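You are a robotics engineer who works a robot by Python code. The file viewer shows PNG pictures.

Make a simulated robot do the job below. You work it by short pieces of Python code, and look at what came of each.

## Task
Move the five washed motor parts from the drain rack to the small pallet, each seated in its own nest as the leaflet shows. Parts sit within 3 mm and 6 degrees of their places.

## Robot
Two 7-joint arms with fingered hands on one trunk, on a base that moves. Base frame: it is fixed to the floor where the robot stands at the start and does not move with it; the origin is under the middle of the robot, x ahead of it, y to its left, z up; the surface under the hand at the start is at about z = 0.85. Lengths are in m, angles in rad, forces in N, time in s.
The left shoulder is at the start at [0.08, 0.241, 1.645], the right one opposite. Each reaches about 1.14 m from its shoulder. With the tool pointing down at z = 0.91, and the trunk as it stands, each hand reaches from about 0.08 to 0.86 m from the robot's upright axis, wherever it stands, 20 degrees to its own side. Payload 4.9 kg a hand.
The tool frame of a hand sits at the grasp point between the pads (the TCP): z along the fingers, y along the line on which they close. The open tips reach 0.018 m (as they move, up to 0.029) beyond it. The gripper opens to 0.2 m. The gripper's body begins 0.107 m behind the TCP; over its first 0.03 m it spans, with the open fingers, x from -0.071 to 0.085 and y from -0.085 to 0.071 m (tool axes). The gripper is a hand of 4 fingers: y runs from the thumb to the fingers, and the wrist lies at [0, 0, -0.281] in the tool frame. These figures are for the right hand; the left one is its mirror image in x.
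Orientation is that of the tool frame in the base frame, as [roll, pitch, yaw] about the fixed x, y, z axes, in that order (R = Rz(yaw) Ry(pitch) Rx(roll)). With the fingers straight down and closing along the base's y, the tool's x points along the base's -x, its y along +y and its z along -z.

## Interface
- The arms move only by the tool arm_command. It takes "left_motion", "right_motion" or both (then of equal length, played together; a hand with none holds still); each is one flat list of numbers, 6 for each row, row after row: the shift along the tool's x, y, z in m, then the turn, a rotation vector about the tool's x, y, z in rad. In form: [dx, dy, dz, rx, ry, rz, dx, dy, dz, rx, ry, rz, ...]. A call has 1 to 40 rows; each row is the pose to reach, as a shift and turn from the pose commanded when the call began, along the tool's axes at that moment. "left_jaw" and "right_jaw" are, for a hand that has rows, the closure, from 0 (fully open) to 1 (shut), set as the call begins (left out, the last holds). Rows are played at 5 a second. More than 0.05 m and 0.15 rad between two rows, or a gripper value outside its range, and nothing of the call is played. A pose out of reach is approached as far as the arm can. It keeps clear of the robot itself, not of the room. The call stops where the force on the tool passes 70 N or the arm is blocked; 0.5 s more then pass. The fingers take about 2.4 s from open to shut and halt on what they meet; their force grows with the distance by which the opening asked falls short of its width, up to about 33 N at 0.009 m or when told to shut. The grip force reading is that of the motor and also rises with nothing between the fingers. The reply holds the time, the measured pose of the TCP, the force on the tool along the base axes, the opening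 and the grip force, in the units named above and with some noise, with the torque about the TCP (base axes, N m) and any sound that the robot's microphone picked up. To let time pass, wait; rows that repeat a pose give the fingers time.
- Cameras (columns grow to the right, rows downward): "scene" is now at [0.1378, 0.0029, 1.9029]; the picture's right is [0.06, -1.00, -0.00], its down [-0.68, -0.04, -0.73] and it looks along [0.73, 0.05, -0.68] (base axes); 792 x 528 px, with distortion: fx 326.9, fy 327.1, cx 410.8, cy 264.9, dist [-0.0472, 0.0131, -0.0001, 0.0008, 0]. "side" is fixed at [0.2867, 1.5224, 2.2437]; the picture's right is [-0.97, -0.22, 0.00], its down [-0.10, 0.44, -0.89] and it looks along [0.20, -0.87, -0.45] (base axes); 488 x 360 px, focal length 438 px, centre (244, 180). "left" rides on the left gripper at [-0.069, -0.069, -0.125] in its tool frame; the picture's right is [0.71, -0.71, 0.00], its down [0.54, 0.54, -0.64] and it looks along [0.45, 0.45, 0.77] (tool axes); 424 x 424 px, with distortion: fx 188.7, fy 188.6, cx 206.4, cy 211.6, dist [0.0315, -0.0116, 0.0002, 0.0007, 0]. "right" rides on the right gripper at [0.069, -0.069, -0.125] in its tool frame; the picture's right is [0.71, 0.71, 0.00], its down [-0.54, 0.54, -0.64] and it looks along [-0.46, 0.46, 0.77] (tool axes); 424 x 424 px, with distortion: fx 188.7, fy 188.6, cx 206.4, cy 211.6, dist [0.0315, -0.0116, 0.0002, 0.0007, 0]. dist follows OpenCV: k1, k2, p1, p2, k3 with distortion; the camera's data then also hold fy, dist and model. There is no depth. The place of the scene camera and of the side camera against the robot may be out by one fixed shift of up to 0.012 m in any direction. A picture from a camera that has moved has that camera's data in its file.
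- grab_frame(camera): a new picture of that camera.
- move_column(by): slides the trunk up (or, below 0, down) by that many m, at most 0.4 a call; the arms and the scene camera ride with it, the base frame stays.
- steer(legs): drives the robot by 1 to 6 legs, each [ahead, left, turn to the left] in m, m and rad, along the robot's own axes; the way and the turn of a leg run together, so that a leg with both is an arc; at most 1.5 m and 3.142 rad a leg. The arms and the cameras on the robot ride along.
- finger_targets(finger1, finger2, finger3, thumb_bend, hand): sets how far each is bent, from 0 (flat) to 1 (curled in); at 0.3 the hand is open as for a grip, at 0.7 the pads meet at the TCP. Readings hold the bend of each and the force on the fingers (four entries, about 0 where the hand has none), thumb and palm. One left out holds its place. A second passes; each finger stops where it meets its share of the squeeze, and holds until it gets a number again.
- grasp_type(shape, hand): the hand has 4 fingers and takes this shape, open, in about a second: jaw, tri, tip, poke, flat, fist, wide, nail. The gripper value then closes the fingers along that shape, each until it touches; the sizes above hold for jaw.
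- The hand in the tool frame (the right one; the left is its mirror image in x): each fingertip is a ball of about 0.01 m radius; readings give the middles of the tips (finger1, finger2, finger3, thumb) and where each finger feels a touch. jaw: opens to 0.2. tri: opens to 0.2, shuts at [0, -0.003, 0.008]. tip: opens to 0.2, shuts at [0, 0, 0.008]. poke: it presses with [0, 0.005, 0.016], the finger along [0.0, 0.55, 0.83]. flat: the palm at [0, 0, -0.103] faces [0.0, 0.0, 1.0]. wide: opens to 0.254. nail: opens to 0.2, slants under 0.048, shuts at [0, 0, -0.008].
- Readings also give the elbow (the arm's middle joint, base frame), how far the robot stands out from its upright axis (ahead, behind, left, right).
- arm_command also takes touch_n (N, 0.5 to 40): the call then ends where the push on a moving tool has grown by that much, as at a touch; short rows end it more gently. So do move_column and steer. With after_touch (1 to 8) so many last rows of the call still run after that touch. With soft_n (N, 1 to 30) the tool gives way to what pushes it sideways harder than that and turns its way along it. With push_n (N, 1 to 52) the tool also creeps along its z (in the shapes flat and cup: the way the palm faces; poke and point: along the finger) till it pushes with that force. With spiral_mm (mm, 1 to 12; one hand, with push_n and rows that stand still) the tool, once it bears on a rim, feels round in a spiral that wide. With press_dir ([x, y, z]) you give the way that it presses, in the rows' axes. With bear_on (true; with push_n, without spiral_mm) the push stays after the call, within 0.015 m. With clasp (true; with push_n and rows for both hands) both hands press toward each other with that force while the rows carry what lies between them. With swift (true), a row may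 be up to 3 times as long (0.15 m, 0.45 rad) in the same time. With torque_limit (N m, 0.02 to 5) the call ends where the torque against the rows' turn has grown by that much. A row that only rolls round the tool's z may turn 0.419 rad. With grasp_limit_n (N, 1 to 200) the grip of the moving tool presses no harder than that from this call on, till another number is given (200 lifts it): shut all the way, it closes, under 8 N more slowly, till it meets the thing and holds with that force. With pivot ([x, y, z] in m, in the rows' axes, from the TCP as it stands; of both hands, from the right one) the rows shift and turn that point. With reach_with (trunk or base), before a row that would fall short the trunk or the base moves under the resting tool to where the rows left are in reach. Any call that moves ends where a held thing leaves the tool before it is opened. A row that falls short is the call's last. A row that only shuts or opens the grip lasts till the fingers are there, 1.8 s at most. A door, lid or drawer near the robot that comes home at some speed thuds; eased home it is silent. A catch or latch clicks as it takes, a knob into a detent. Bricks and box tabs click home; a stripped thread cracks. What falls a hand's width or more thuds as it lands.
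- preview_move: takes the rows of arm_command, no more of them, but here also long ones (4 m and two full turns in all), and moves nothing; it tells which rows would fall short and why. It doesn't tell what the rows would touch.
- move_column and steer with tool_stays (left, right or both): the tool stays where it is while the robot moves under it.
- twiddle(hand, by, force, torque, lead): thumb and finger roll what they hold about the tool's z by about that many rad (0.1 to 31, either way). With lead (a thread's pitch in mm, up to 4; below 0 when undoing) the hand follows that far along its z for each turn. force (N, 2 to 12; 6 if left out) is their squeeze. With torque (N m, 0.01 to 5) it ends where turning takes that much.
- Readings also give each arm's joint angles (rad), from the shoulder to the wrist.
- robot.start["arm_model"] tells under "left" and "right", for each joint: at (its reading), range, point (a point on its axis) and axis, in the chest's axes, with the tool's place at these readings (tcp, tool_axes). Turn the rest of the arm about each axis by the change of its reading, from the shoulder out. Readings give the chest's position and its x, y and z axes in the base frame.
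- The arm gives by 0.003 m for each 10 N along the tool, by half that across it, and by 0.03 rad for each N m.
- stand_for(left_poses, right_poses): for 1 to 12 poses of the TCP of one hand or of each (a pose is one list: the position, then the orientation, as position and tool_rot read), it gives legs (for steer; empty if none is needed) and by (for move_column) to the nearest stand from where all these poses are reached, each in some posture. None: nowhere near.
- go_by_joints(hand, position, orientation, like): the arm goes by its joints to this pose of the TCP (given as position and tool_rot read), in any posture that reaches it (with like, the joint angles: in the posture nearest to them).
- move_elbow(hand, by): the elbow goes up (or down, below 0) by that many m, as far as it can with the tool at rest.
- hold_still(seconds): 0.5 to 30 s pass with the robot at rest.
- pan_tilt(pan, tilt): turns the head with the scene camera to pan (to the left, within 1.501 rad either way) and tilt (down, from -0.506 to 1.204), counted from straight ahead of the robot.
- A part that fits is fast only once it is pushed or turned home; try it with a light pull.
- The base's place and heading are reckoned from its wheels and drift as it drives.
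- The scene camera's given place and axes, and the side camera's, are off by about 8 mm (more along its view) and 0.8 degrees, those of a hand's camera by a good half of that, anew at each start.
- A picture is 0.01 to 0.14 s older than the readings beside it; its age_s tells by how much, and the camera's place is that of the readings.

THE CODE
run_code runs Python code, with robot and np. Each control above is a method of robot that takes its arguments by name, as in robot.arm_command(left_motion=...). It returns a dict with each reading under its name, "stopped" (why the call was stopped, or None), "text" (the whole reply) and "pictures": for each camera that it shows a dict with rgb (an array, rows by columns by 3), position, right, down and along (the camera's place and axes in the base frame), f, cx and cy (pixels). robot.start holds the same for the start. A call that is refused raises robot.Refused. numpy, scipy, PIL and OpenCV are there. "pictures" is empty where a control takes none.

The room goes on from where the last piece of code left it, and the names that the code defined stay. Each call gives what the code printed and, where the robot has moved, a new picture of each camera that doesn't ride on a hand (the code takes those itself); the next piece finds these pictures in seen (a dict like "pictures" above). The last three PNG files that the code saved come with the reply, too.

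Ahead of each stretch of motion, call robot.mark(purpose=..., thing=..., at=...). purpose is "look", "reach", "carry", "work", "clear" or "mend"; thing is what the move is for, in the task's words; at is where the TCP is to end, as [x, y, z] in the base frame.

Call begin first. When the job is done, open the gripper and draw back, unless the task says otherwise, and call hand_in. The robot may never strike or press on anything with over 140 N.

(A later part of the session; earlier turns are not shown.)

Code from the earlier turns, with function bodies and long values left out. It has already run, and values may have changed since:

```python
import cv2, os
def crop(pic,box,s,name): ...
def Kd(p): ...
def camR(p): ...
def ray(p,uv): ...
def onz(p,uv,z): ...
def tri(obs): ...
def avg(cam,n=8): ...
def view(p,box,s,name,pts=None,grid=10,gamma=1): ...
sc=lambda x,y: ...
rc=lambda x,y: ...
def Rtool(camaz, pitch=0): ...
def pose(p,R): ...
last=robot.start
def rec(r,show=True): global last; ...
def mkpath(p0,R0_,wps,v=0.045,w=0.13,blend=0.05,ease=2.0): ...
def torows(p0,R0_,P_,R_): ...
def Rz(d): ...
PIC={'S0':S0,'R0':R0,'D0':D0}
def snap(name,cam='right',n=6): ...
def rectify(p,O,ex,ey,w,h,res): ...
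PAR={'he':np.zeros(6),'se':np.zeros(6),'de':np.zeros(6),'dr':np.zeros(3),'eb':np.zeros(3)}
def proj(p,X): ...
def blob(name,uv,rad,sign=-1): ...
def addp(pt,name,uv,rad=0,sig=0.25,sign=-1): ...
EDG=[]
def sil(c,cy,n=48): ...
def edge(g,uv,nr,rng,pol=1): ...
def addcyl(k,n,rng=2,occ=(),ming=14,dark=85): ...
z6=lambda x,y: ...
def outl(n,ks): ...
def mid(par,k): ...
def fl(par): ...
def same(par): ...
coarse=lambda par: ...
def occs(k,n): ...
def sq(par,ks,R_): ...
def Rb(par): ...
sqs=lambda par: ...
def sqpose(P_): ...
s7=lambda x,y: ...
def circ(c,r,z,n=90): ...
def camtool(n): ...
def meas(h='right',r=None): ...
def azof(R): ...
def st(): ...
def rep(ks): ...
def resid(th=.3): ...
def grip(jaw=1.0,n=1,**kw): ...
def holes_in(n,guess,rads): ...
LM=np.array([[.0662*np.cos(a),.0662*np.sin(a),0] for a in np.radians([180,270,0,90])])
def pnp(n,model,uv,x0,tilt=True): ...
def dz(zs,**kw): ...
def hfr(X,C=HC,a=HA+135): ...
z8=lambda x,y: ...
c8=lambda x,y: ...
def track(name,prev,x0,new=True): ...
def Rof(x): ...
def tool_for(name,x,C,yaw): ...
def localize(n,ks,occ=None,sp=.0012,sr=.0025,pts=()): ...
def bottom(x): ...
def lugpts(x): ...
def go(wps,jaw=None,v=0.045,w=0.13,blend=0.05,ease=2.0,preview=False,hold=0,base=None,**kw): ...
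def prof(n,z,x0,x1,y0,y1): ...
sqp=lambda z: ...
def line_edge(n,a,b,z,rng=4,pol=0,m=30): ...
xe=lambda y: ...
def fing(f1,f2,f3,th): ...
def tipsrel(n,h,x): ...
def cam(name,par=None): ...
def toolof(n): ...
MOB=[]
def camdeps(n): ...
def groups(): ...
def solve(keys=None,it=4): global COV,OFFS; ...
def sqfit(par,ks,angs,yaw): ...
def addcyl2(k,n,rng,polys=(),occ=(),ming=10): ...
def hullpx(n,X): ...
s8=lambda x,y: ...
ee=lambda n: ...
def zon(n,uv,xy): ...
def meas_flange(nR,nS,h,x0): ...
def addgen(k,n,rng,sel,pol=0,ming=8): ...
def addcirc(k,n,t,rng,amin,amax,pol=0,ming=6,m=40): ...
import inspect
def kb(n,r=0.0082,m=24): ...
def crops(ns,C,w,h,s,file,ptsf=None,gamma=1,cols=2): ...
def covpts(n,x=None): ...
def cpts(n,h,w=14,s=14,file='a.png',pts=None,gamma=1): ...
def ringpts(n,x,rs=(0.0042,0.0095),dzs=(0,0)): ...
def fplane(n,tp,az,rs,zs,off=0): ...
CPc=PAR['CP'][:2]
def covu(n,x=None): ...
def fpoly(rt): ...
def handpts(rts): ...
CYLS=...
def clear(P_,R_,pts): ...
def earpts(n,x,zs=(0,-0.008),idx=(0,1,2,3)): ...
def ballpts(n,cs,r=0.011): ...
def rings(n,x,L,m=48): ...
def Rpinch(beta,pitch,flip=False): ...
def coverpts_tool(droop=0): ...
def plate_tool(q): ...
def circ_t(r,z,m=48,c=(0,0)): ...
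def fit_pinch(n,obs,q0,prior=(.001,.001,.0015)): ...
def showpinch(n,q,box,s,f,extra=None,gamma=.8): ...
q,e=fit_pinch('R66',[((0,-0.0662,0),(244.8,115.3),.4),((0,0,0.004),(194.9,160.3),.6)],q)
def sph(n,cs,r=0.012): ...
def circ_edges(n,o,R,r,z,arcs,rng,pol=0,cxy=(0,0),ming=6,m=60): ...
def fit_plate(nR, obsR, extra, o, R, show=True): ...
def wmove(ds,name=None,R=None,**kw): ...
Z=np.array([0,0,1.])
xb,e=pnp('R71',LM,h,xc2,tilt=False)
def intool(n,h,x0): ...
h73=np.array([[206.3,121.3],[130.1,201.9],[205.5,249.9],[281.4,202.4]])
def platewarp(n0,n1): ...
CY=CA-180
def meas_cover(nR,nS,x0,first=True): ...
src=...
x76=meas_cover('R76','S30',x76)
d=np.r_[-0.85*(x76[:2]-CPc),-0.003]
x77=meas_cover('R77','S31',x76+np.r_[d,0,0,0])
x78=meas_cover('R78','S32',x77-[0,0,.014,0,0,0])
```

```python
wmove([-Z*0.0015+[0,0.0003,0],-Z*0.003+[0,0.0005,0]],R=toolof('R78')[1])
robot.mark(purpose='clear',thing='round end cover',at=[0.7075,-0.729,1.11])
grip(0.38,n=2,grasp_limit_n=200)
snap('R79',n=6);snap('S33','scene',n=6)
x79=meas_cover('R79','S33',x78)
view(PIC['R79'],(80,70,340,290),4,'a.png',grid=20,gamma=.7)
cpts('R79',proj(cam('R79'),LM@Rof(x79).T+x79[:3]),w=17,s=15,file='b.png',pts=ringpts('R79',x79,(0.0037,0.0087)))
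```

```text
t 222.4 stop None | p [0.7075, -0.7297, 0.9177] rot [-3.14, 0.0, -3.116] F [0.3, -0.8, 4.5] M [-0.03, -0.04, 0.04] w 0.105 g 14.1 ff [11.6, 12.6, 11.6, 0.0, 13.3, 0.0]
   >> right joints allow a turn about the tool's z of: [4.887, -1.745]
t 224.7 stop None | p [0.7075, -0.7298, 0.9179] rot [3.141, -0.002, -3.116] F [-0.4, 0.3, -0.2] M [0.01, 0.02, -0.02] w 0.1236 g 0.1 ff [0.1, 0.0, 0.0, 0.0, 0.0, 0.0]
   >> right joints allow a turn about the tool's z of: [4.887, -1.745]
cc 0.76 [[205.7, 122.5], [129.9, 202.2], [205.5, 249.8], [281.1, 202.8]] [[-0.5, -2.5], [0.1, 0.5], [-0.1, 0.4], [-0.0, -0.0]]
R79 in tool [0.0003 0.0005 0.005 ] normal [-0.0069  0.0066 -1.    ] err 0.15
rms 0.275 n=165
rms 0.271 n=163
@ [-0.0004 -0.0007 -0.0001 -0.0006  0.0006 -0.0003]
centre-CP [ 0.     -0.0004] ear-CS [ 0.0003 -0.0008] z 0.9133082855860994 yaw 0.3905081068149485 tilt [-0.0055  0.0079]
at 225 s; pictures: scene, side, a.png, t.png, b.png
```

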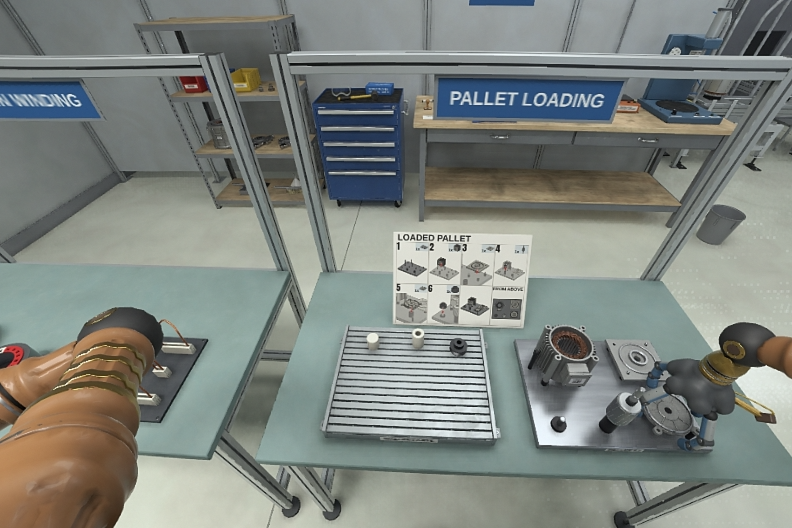

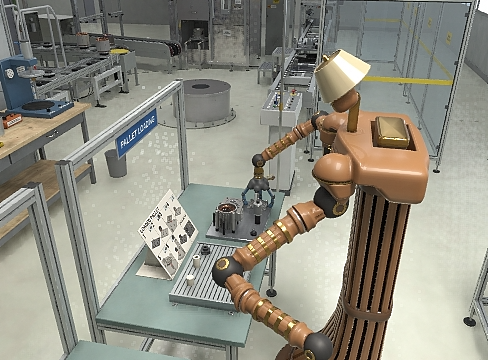

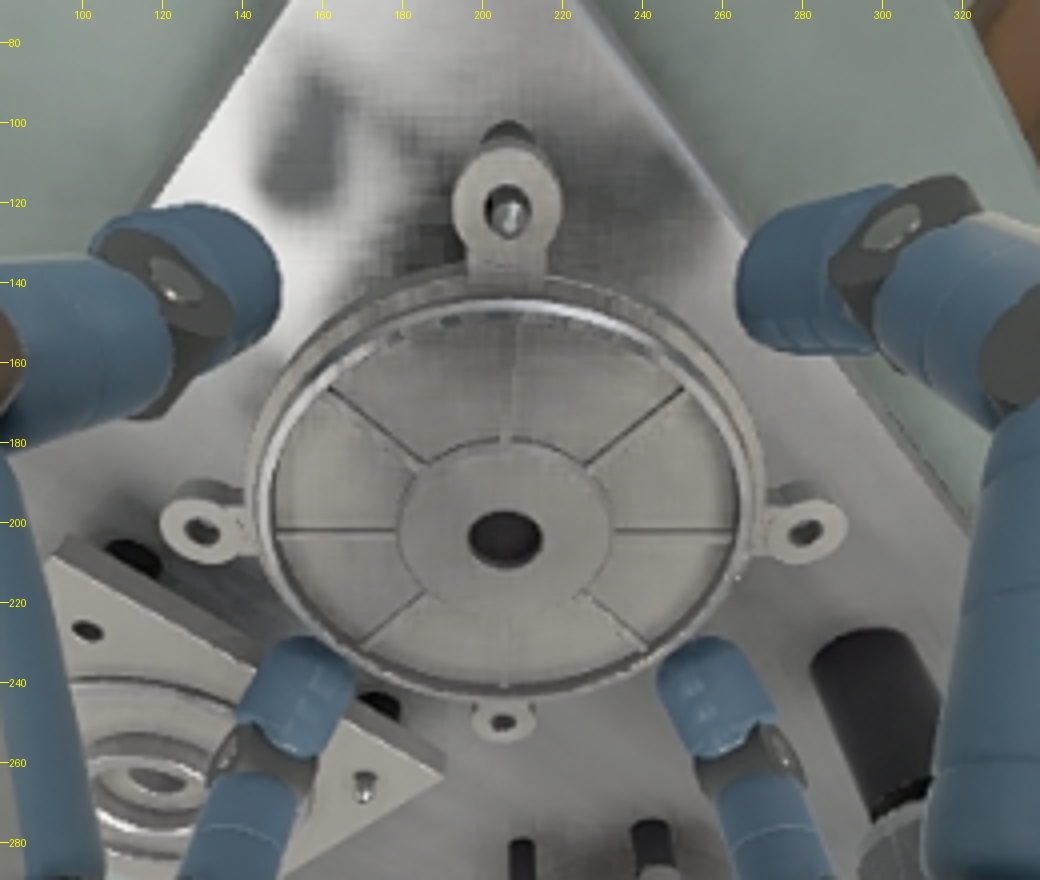

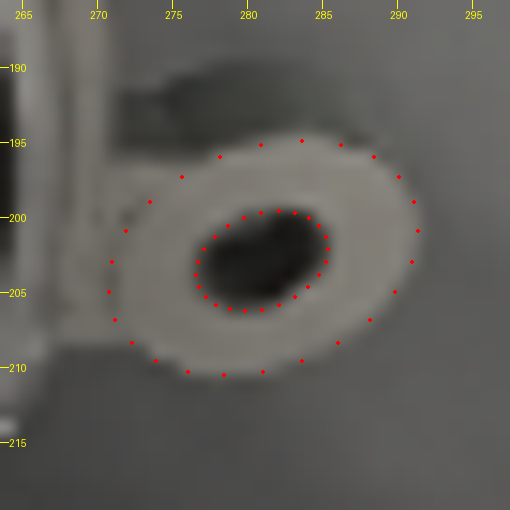

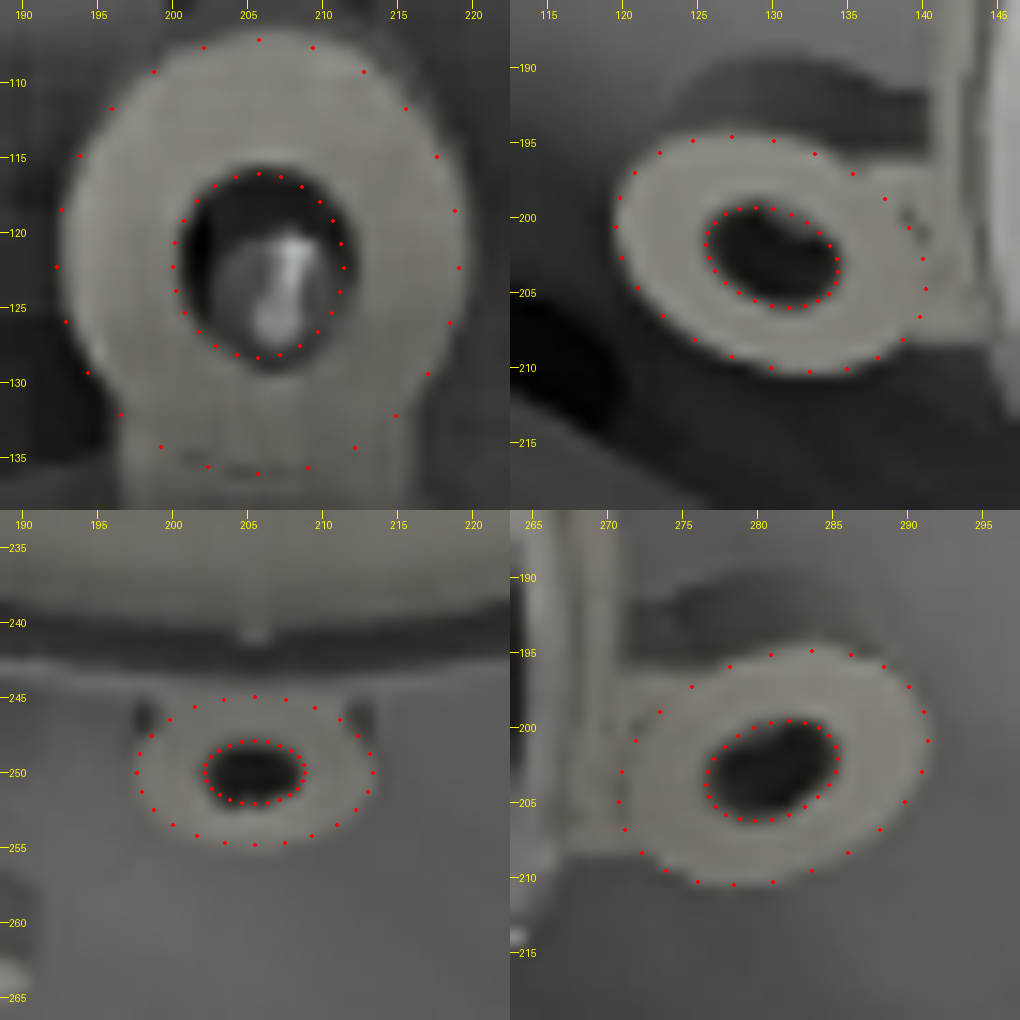

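```python
def zmarks(n,xy,r,zs,side):
    c=cam(n);d=np.array(xy)-c['position'][:2];d/=np.linalg.norm(d);w=np.array([-d[1],d[0]])
    return proj(c,np.array([np.r_[np.array(xy)+w*r*s-d*r*np.sqrt(1-s*s),z] for z in zs for s in side]))
camdeps('R70')
view(PIC['R68'],(145,110,215,180),14,'a.png',grid=5,gamma=.6,pts=zmarks('R68',PAR['PG'][:2],0.0168,[0.889,0.9277,0.9305],[-1,-.7,-.35,0,.35,.7,1]))
view(PIC['R70'],(170,105,265,185),11,'b.png',grid=5,gamma=.6,pts=np.r_[zmarks('R70',PAR['PG'][:2],0.0168,[0.889],[-1,-.7,-.35,0,.35,.7,1]),proj(cam('R70'),np.r_[circ_t(0.0087,0,12,(0,0.0662)),circ_t(0.0087,-0.008,12,(0,0.0662))]@Rof(xb).T+xb[:3])])
o,R=plate_tool(q)
view(PIC['R66'],(175,138,215,183),22,'c.png',grid=5,gamma=.7,pts=proj(camtool('R66'),np.r_[circ_t(0.0177,0.004,24),circ_t(0.0177,-0.005,48),circ_t(0.008,-0.005,24)]@R.T+o))
```

```text
at 225 s; pictures: a.png, b.png, c.png
```

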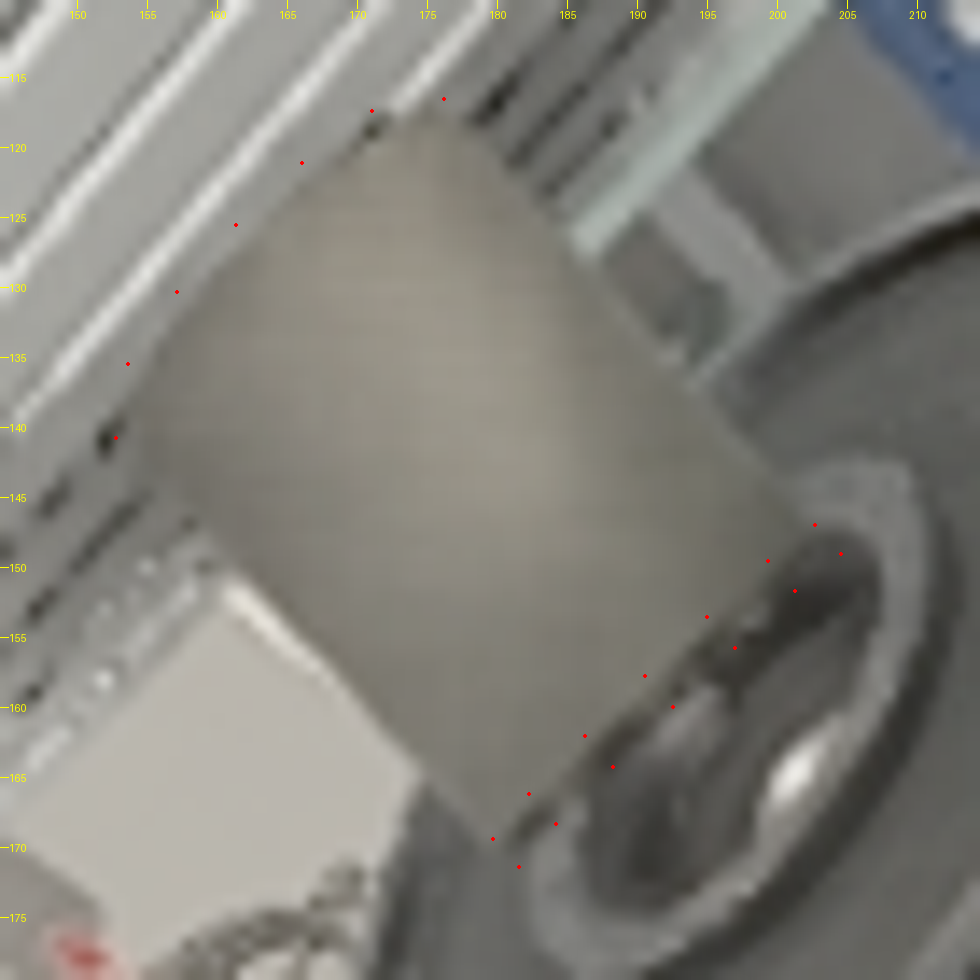

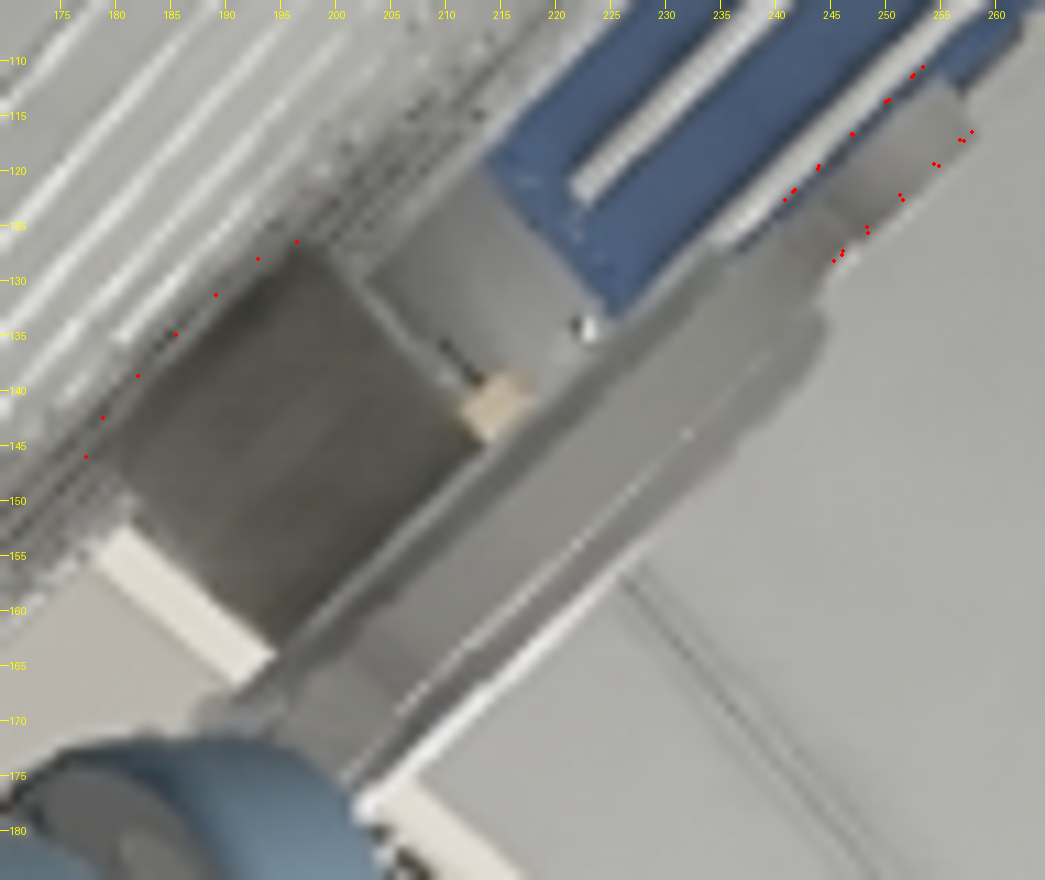

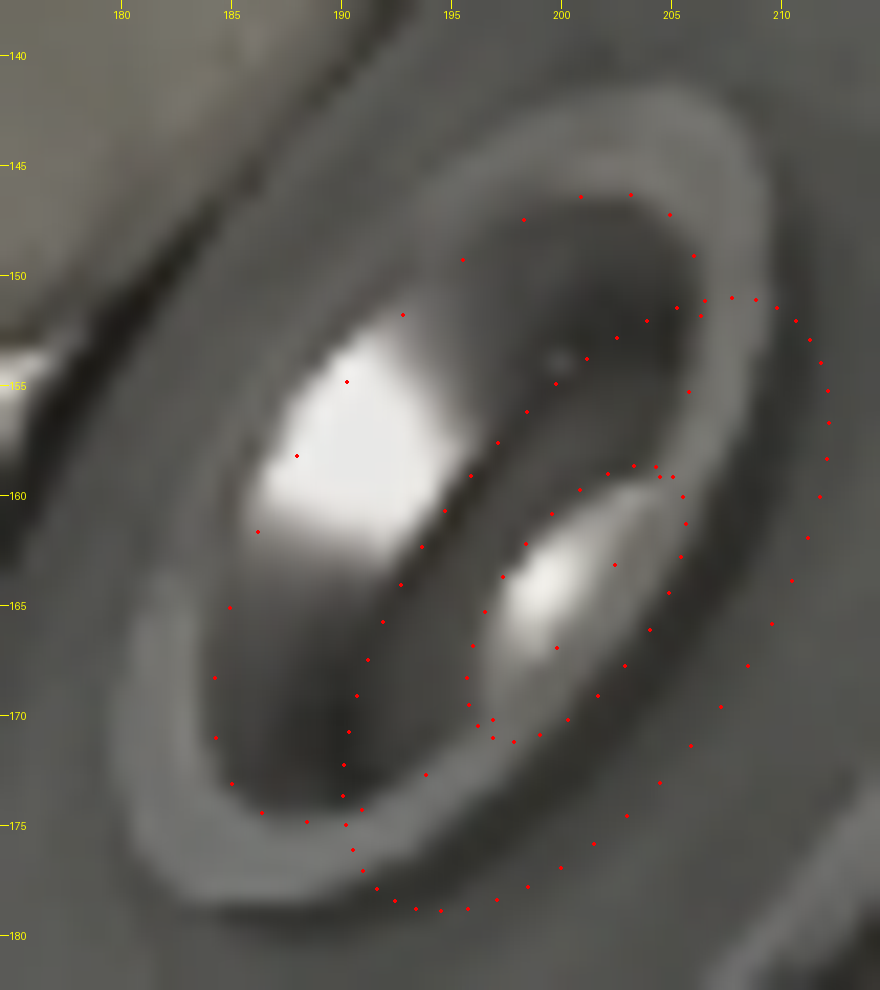

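```python
b=blob('S33',proj(cam('S33'),np.array([[0.8795,-0.2232,0.9225]]))[0],3);Pp=onz(cam('S33'),b[None],0.9215)[0];print(Pp,onz(cam('R64'),blob('R64',(169.6,111.6),7)[None],0.9215))
CYLS['cover']=(0.7075,-0.729,0.056,0.9,0.917)
Rq=Rtool(165);p0,R0=meas()
wps=[((p0[0],p0[1]-0.001,1.115),None),((0.82,-0.36,1.09),Rtool(180)),((0.8795,-0.2232,1.02),Rq),((0.8795,-0.2232,0.958),Rq)]
P_,R_=mkpath(p0,R0,wps,v=0.042,blend=0.04,ease=2.5);print(len(P_),clear(P_,R_,handpts([0.072]*4)))
go(wps,v=0.042,blend=0.04,ease=2.5,preview=True)
```

```text
[ 0.8794 -0.223   0.9215] [[ 0.8803 -0.2249  0.9215]]
22 {'cover': (0.0042, 0, 0), 'flange': (0.0125, 0, 33), 'rotorcore': (0.0192, 0, 25), 'rotorshaft': (0.0206, 8, 0), 'pallet': (0.0357, 0, 48), 'sleeve': (0.0408, 21, 2)}
22 every row is in reach
right fingertips at the last pose, as now bent (base frame): [[0.846, -0.161, 0.947], [0.944, -0.187, 0.947], [0.917, -0.285, 0.947], [0.819, -0.259, 0.947]]
at 225 s; pictures: scene, side
```

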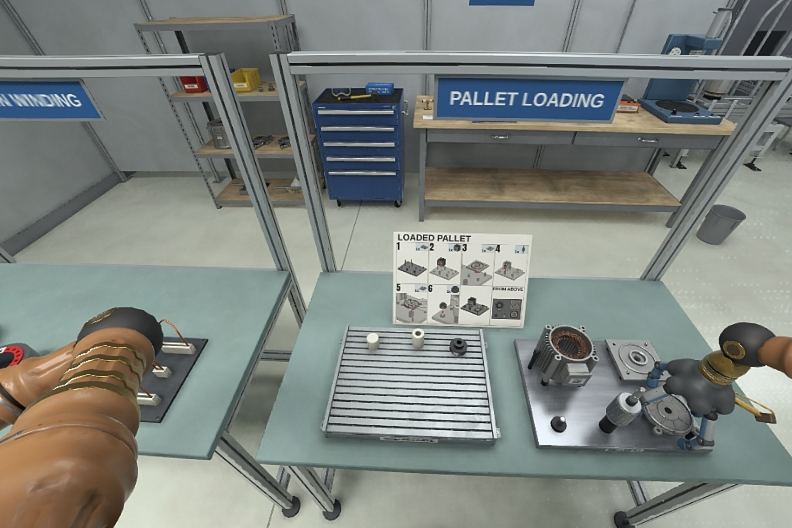

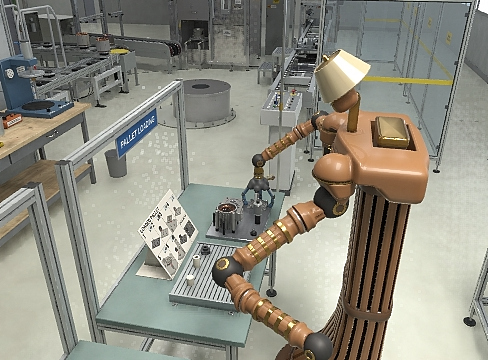

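```python
go([((p0[0],p0[1]-0.001,1.112),None)],v=0.04,ease=2,base=(p0,R0))
robot.mark(purpose='reach',thing='pulley',at=[0.8797,-0.2237,0.909])
wps=[((0.82,-0.36,1.095),Rtool(180)),((0.8797,-0.2237,1.02),Rq),((0.8797,-0.2237,0.955),Rq)]
go(wps,v=0.042,blend=0.05,ease=2.5,jaw=0.62,hold=1)
st();snap('R80',n=6);snap('S34','scene',n=6)
view(PIC['R80'],(150,110,265,225),9,'a.png',grid=5,gamma=.7,pts=outl('R80',['PB','PH']))
view(PIC['S34'],(510,315,725,460),5,'b.png',grid=10)
```

```text
t 226.5 stop None | p [0.709, -0.7294, 1.1083] rot [3.14, 0.0, -3.115] F [0.6, -0.5, -0.8] M [-0.02, 0.04, 0.02] w 0.1237 g 0.0 ff [0.1, 0.0, 0.0, 0.0, 0.0, 0.0]
   >> right joints allow a turn about the tool's z of: [4.363, -1.571]
t 231.1 stop None | p [0.8812, -0.2225, 0.9557] rot [-3.139, 0.0, 2.09] F [-0.5, -0.7, 0.6] M [0.0, -0.04, 0.01] w 0.0759 g 0.1 ff [0.0, 0.0, 0.0, 0.0, 0.1, 0.0]
   >> right joints allow a turn about the tool's z of: [2.269, -3.491]
tool [ 0.881  -0.2234  0.9565] camaz 164.71 zaxis [-0.0028 -0.0007 -1.    ]
at 231 s; pictures: scene, side, a.png, b.png
```

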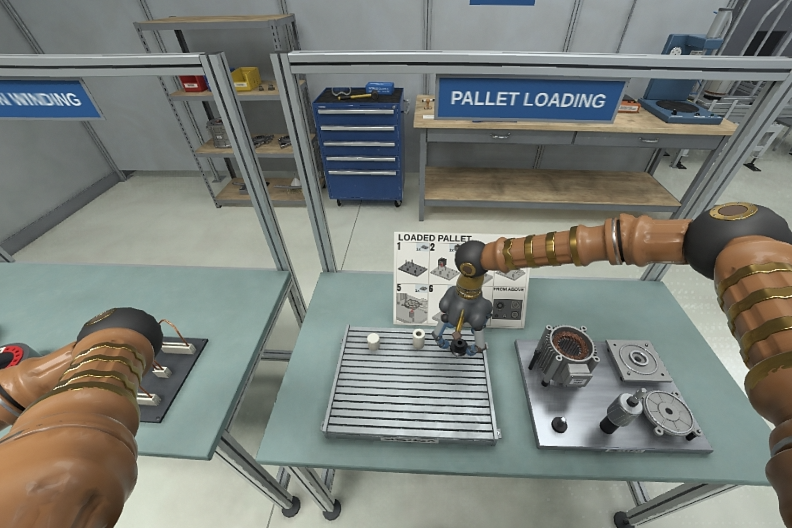

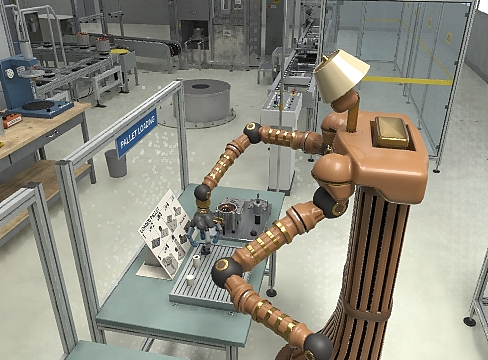

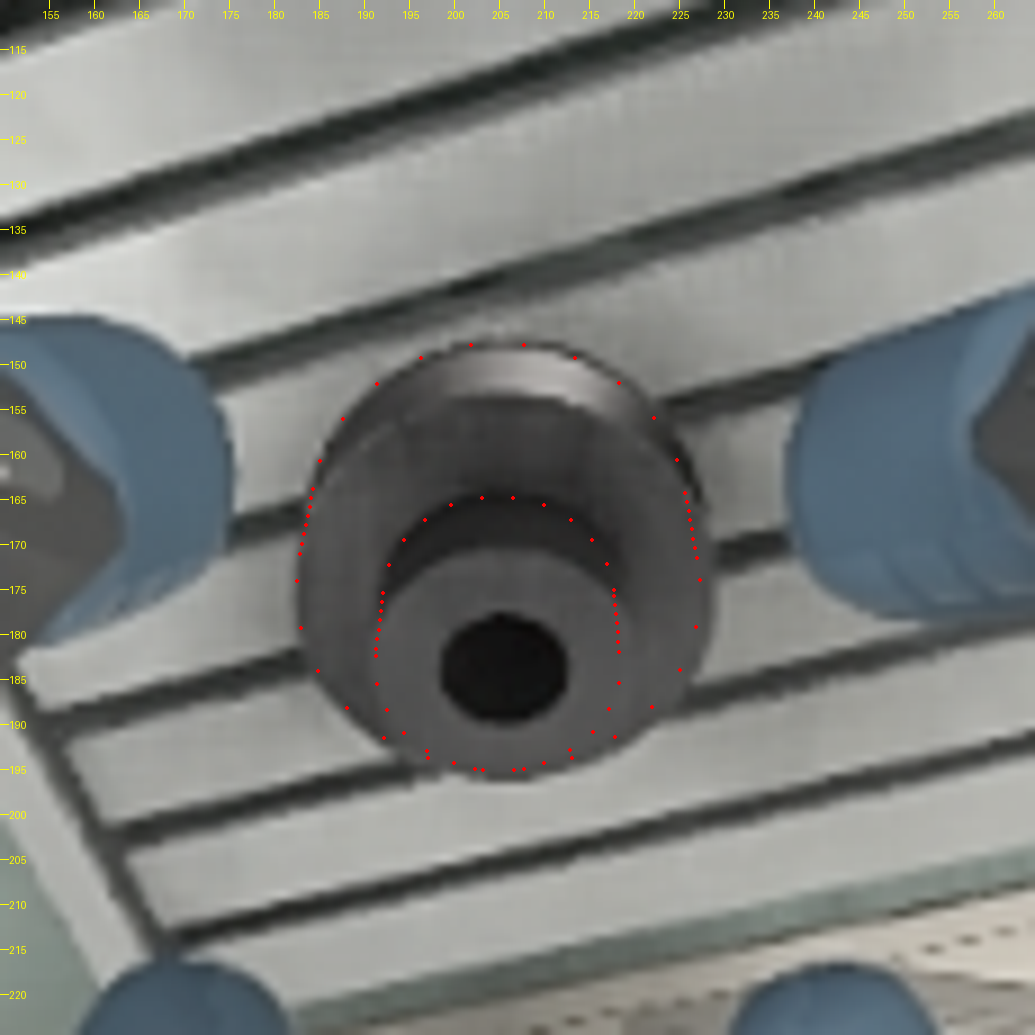

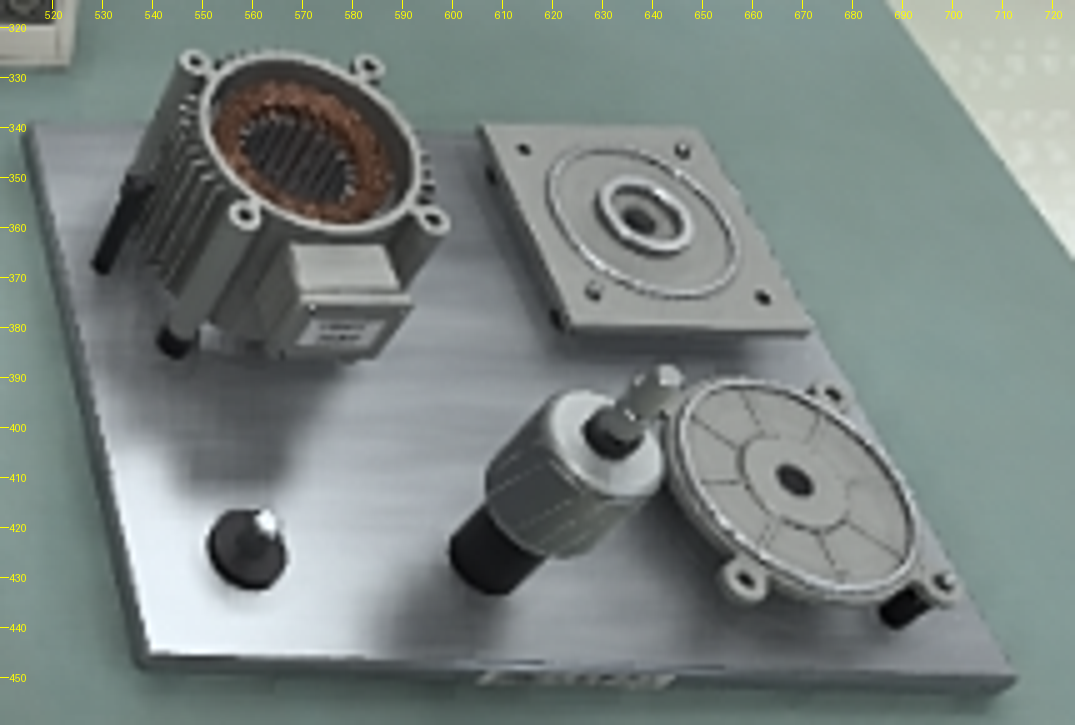

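```python
tp,tR=toolof('R80');Pp=onz(cam('R80'),blob('R80',(205.5,183.8),9)[None],0.9225)[0];print(Pp)
go([((Pp[0],Pp[1],0.910),Rq)],base=(tp,tR),v=0.012,ease=2,touch_n=6)
st()
grip(0.85,n=2,grasp_limit_n=16)
print(last['right_fingertips'])
snap('R81',n=6)
view(PIC['R81'],(150,140,265,255),9,'a.png',grid=5,gamma=.7,pts=outl('R81',['PB','PH']))
```

```text
[ 0.8795 -0.2223  0.9225]
t 234.0 stop stopped in row 6 (right hand): the force on the tool changed by as much as was asked; the commanded pose now lies on the row's line, as far along as the tool got | p [0.881, -0.2215, 0.9103] rot [3.139, 0.004, 2.098] F [0.1, 0.1, 2.7] M [0.06, 0.07, 0.0] w 0.0759 g 0.1 ff [1.9, 0.0, 0.1, 0.1, 0.0, 0.0]
   >> right joints allow a turn about the tool's z of: [2.443, -3.491]
   >> stopped in row 6 (right hand): the force on the tool changed by as much as was asked; the commanded pose now lies on the row's line, as far along as the tool got
tool [ 0.8807 -0.2226  0.9101] camaz 165.22 zaxis [ 0.0026 -0.0026 -1.    ]
t 235.4 stop None | p [0.8803, -0.2226, 0.908] rot [3.141, 0.004, 2.098] F [0.1, -0.1, -0.1] M [-0.02, 0.05, -0.02] w 0.0478 g 15.7 ff [11.5, 12.2, 13.8, 0.0, 13.5, 0.1]
   >> right joints allow a turn about the tool's z of: [2.443, -3.491]
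[[0.0319, 0.0, 0.0071], [0.0001, 0.032, 0.0062], [-0.0311, -0.0007, 0.0071], [-0.0001, -0.0311, 0.0059]]
at 235 s; pictures: scene, side, a.png
```

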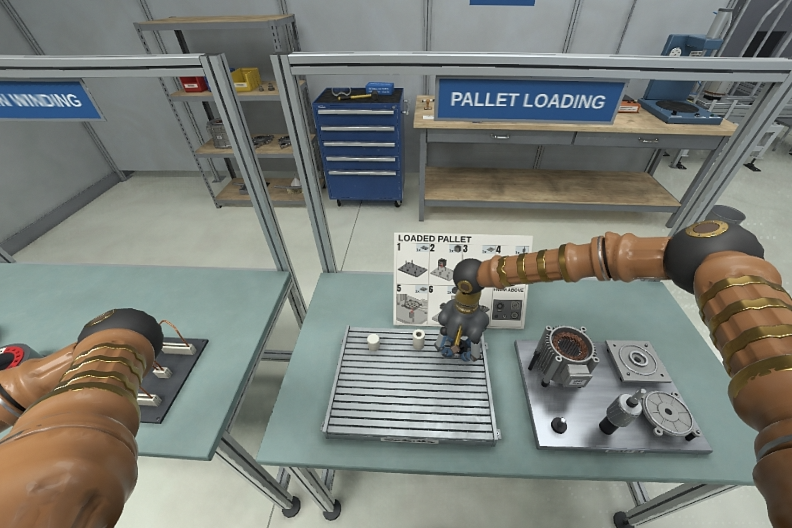

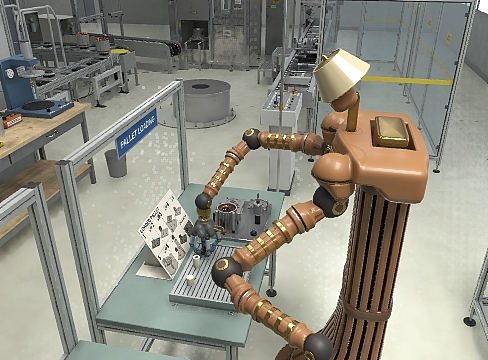

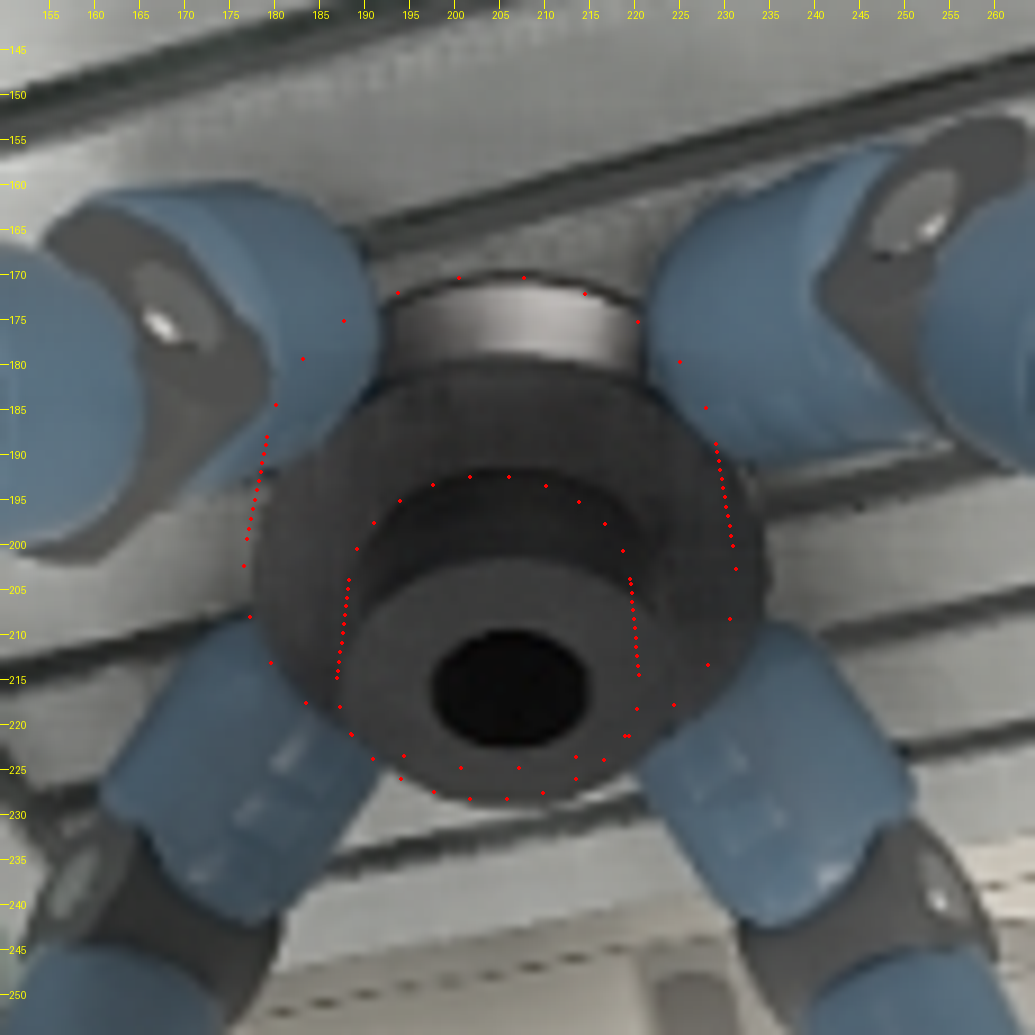

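```python
robot.mark(purpose='carry',thing='pulley',at=[0.6787,-0.4644,0.903])
dz([0.002,0.007,0.015,0.025,0.035,0.042,0.045])
print(last['right_fingertips'])
snap('R82',n=6)
print(blob('R81',(206.1,216),11),blob('R82',(206.1,216),11))
view(PIC['R82'],(150,140,265,255),9,'a.png',grid=5,gamma=.7)
```

```text
t 237.1 stop None | p [0.8801, -0.2232, 0.9539] rot [3.137, 0.004, 2.098] F [-0.4, 0.4, -2.5] M [-0.03, 0.04, -0.02] w 0.0479 g 16.3 ff [12.3, 12.2, 13.7, 0.0, 13.5, 0.0]
   >> right joints allow a turn about the tool's z of: [2.443, -3.491]
[[0.0319, 0.0, 0.0071], [0.0001, 0.032, 0.0062], [-0.0311, -0.0007, 0.0071], [-0.0001, -0.0311, 0.0059]]
[206.2712 216.1298] [205.9661 216.0678]
at 237 s; pictures: scene, side, a.png
```

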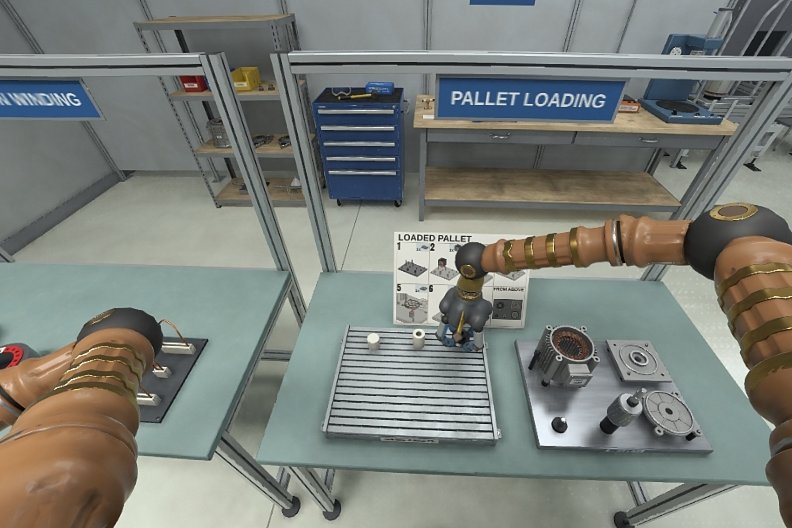

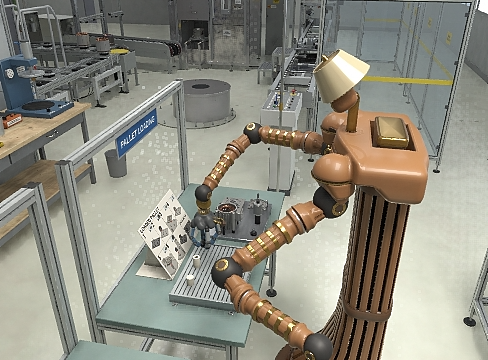

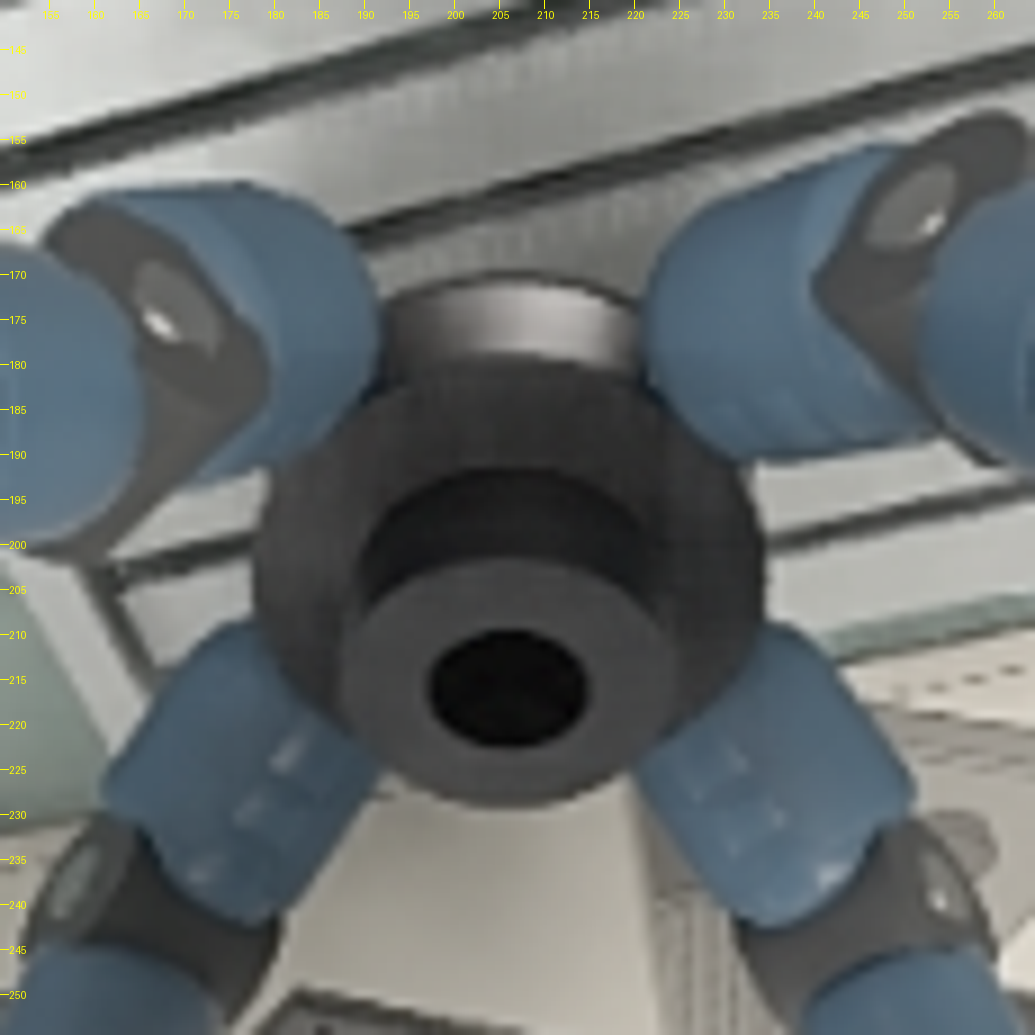

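```python
PDc=PAR['PD'][:2]
wps=[((0.83,-0.245,0.972),None),((0.685,-0.36,0.972),Rq),((PDc[0],PDc[1],0.968),Rq),((PDc[0],PDc[1],0.9455),Rq)]
p0,R0=meas();P_,R_=mkpath(p0,R0,wps,v=0.032,blend=0.06,ease=3)
cy={k:v for k,v in CYLS.items()};CYLS.pop('PB');CYLS.pop('PH')
HP=np.r_[handpts([0.032]*4),[[0,0,0.0,0.02]]];cl=clear(P_,R_,HP);print(len(P_),cl)
if [v[0] for k,v in cl.items() if k!='PDpin'][0]>0.008:
    go(wps,v=0.032,blend=0.06,ease=3,hold=1,base=(p0,R0))
    st();snap('R83',n=6);snap('S35','scene',n=8);snap('D16','side',n=6)
    print(blob('R83',(206.1,216),11))
    view(PIC['R83'],(100,110,320,330),4.5,'a.png',grid=10,gamma=.6,pts=outl('R83',['PD','K','H1']))
    view(PIC['S35'],(535,385,600,445),16,'b.png',grid=5,pts=outl('S35',['PD']))
```

```text
15 {'PDpin': (0.0105, 14, 68), 'box': (0.017, 14, 41), 'rotorcore': (0.0295, 13, 41), 'rotorshaft': (0.0395, 14, 47), 'PD': (0.0415, 14, 68), 'housing': (0.0439, 13, 25)}
t 240.7 stop None | p [0.6796, -0.4621, 0.9448] rot [-3.138, -0.003, 2.088] F [-0.5, 0.0, -2.3] M [0.0, -0.03, 0.01] w 0.0479 g 16.1 ff [12.2, 12.4, 13.5, 0.0, 13.2, 0.0]
   >> right joints allow a turn about the tool's z of: [2.967, -3.84]
tool [ 0.6771 -0.4618  0.9448] camaz 164.72 zaxis [-0.0043  0.0012 -1.    ]
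[206.1262 215.8962]
at 241 s; pictures: scene, side, a.png, b.png
```

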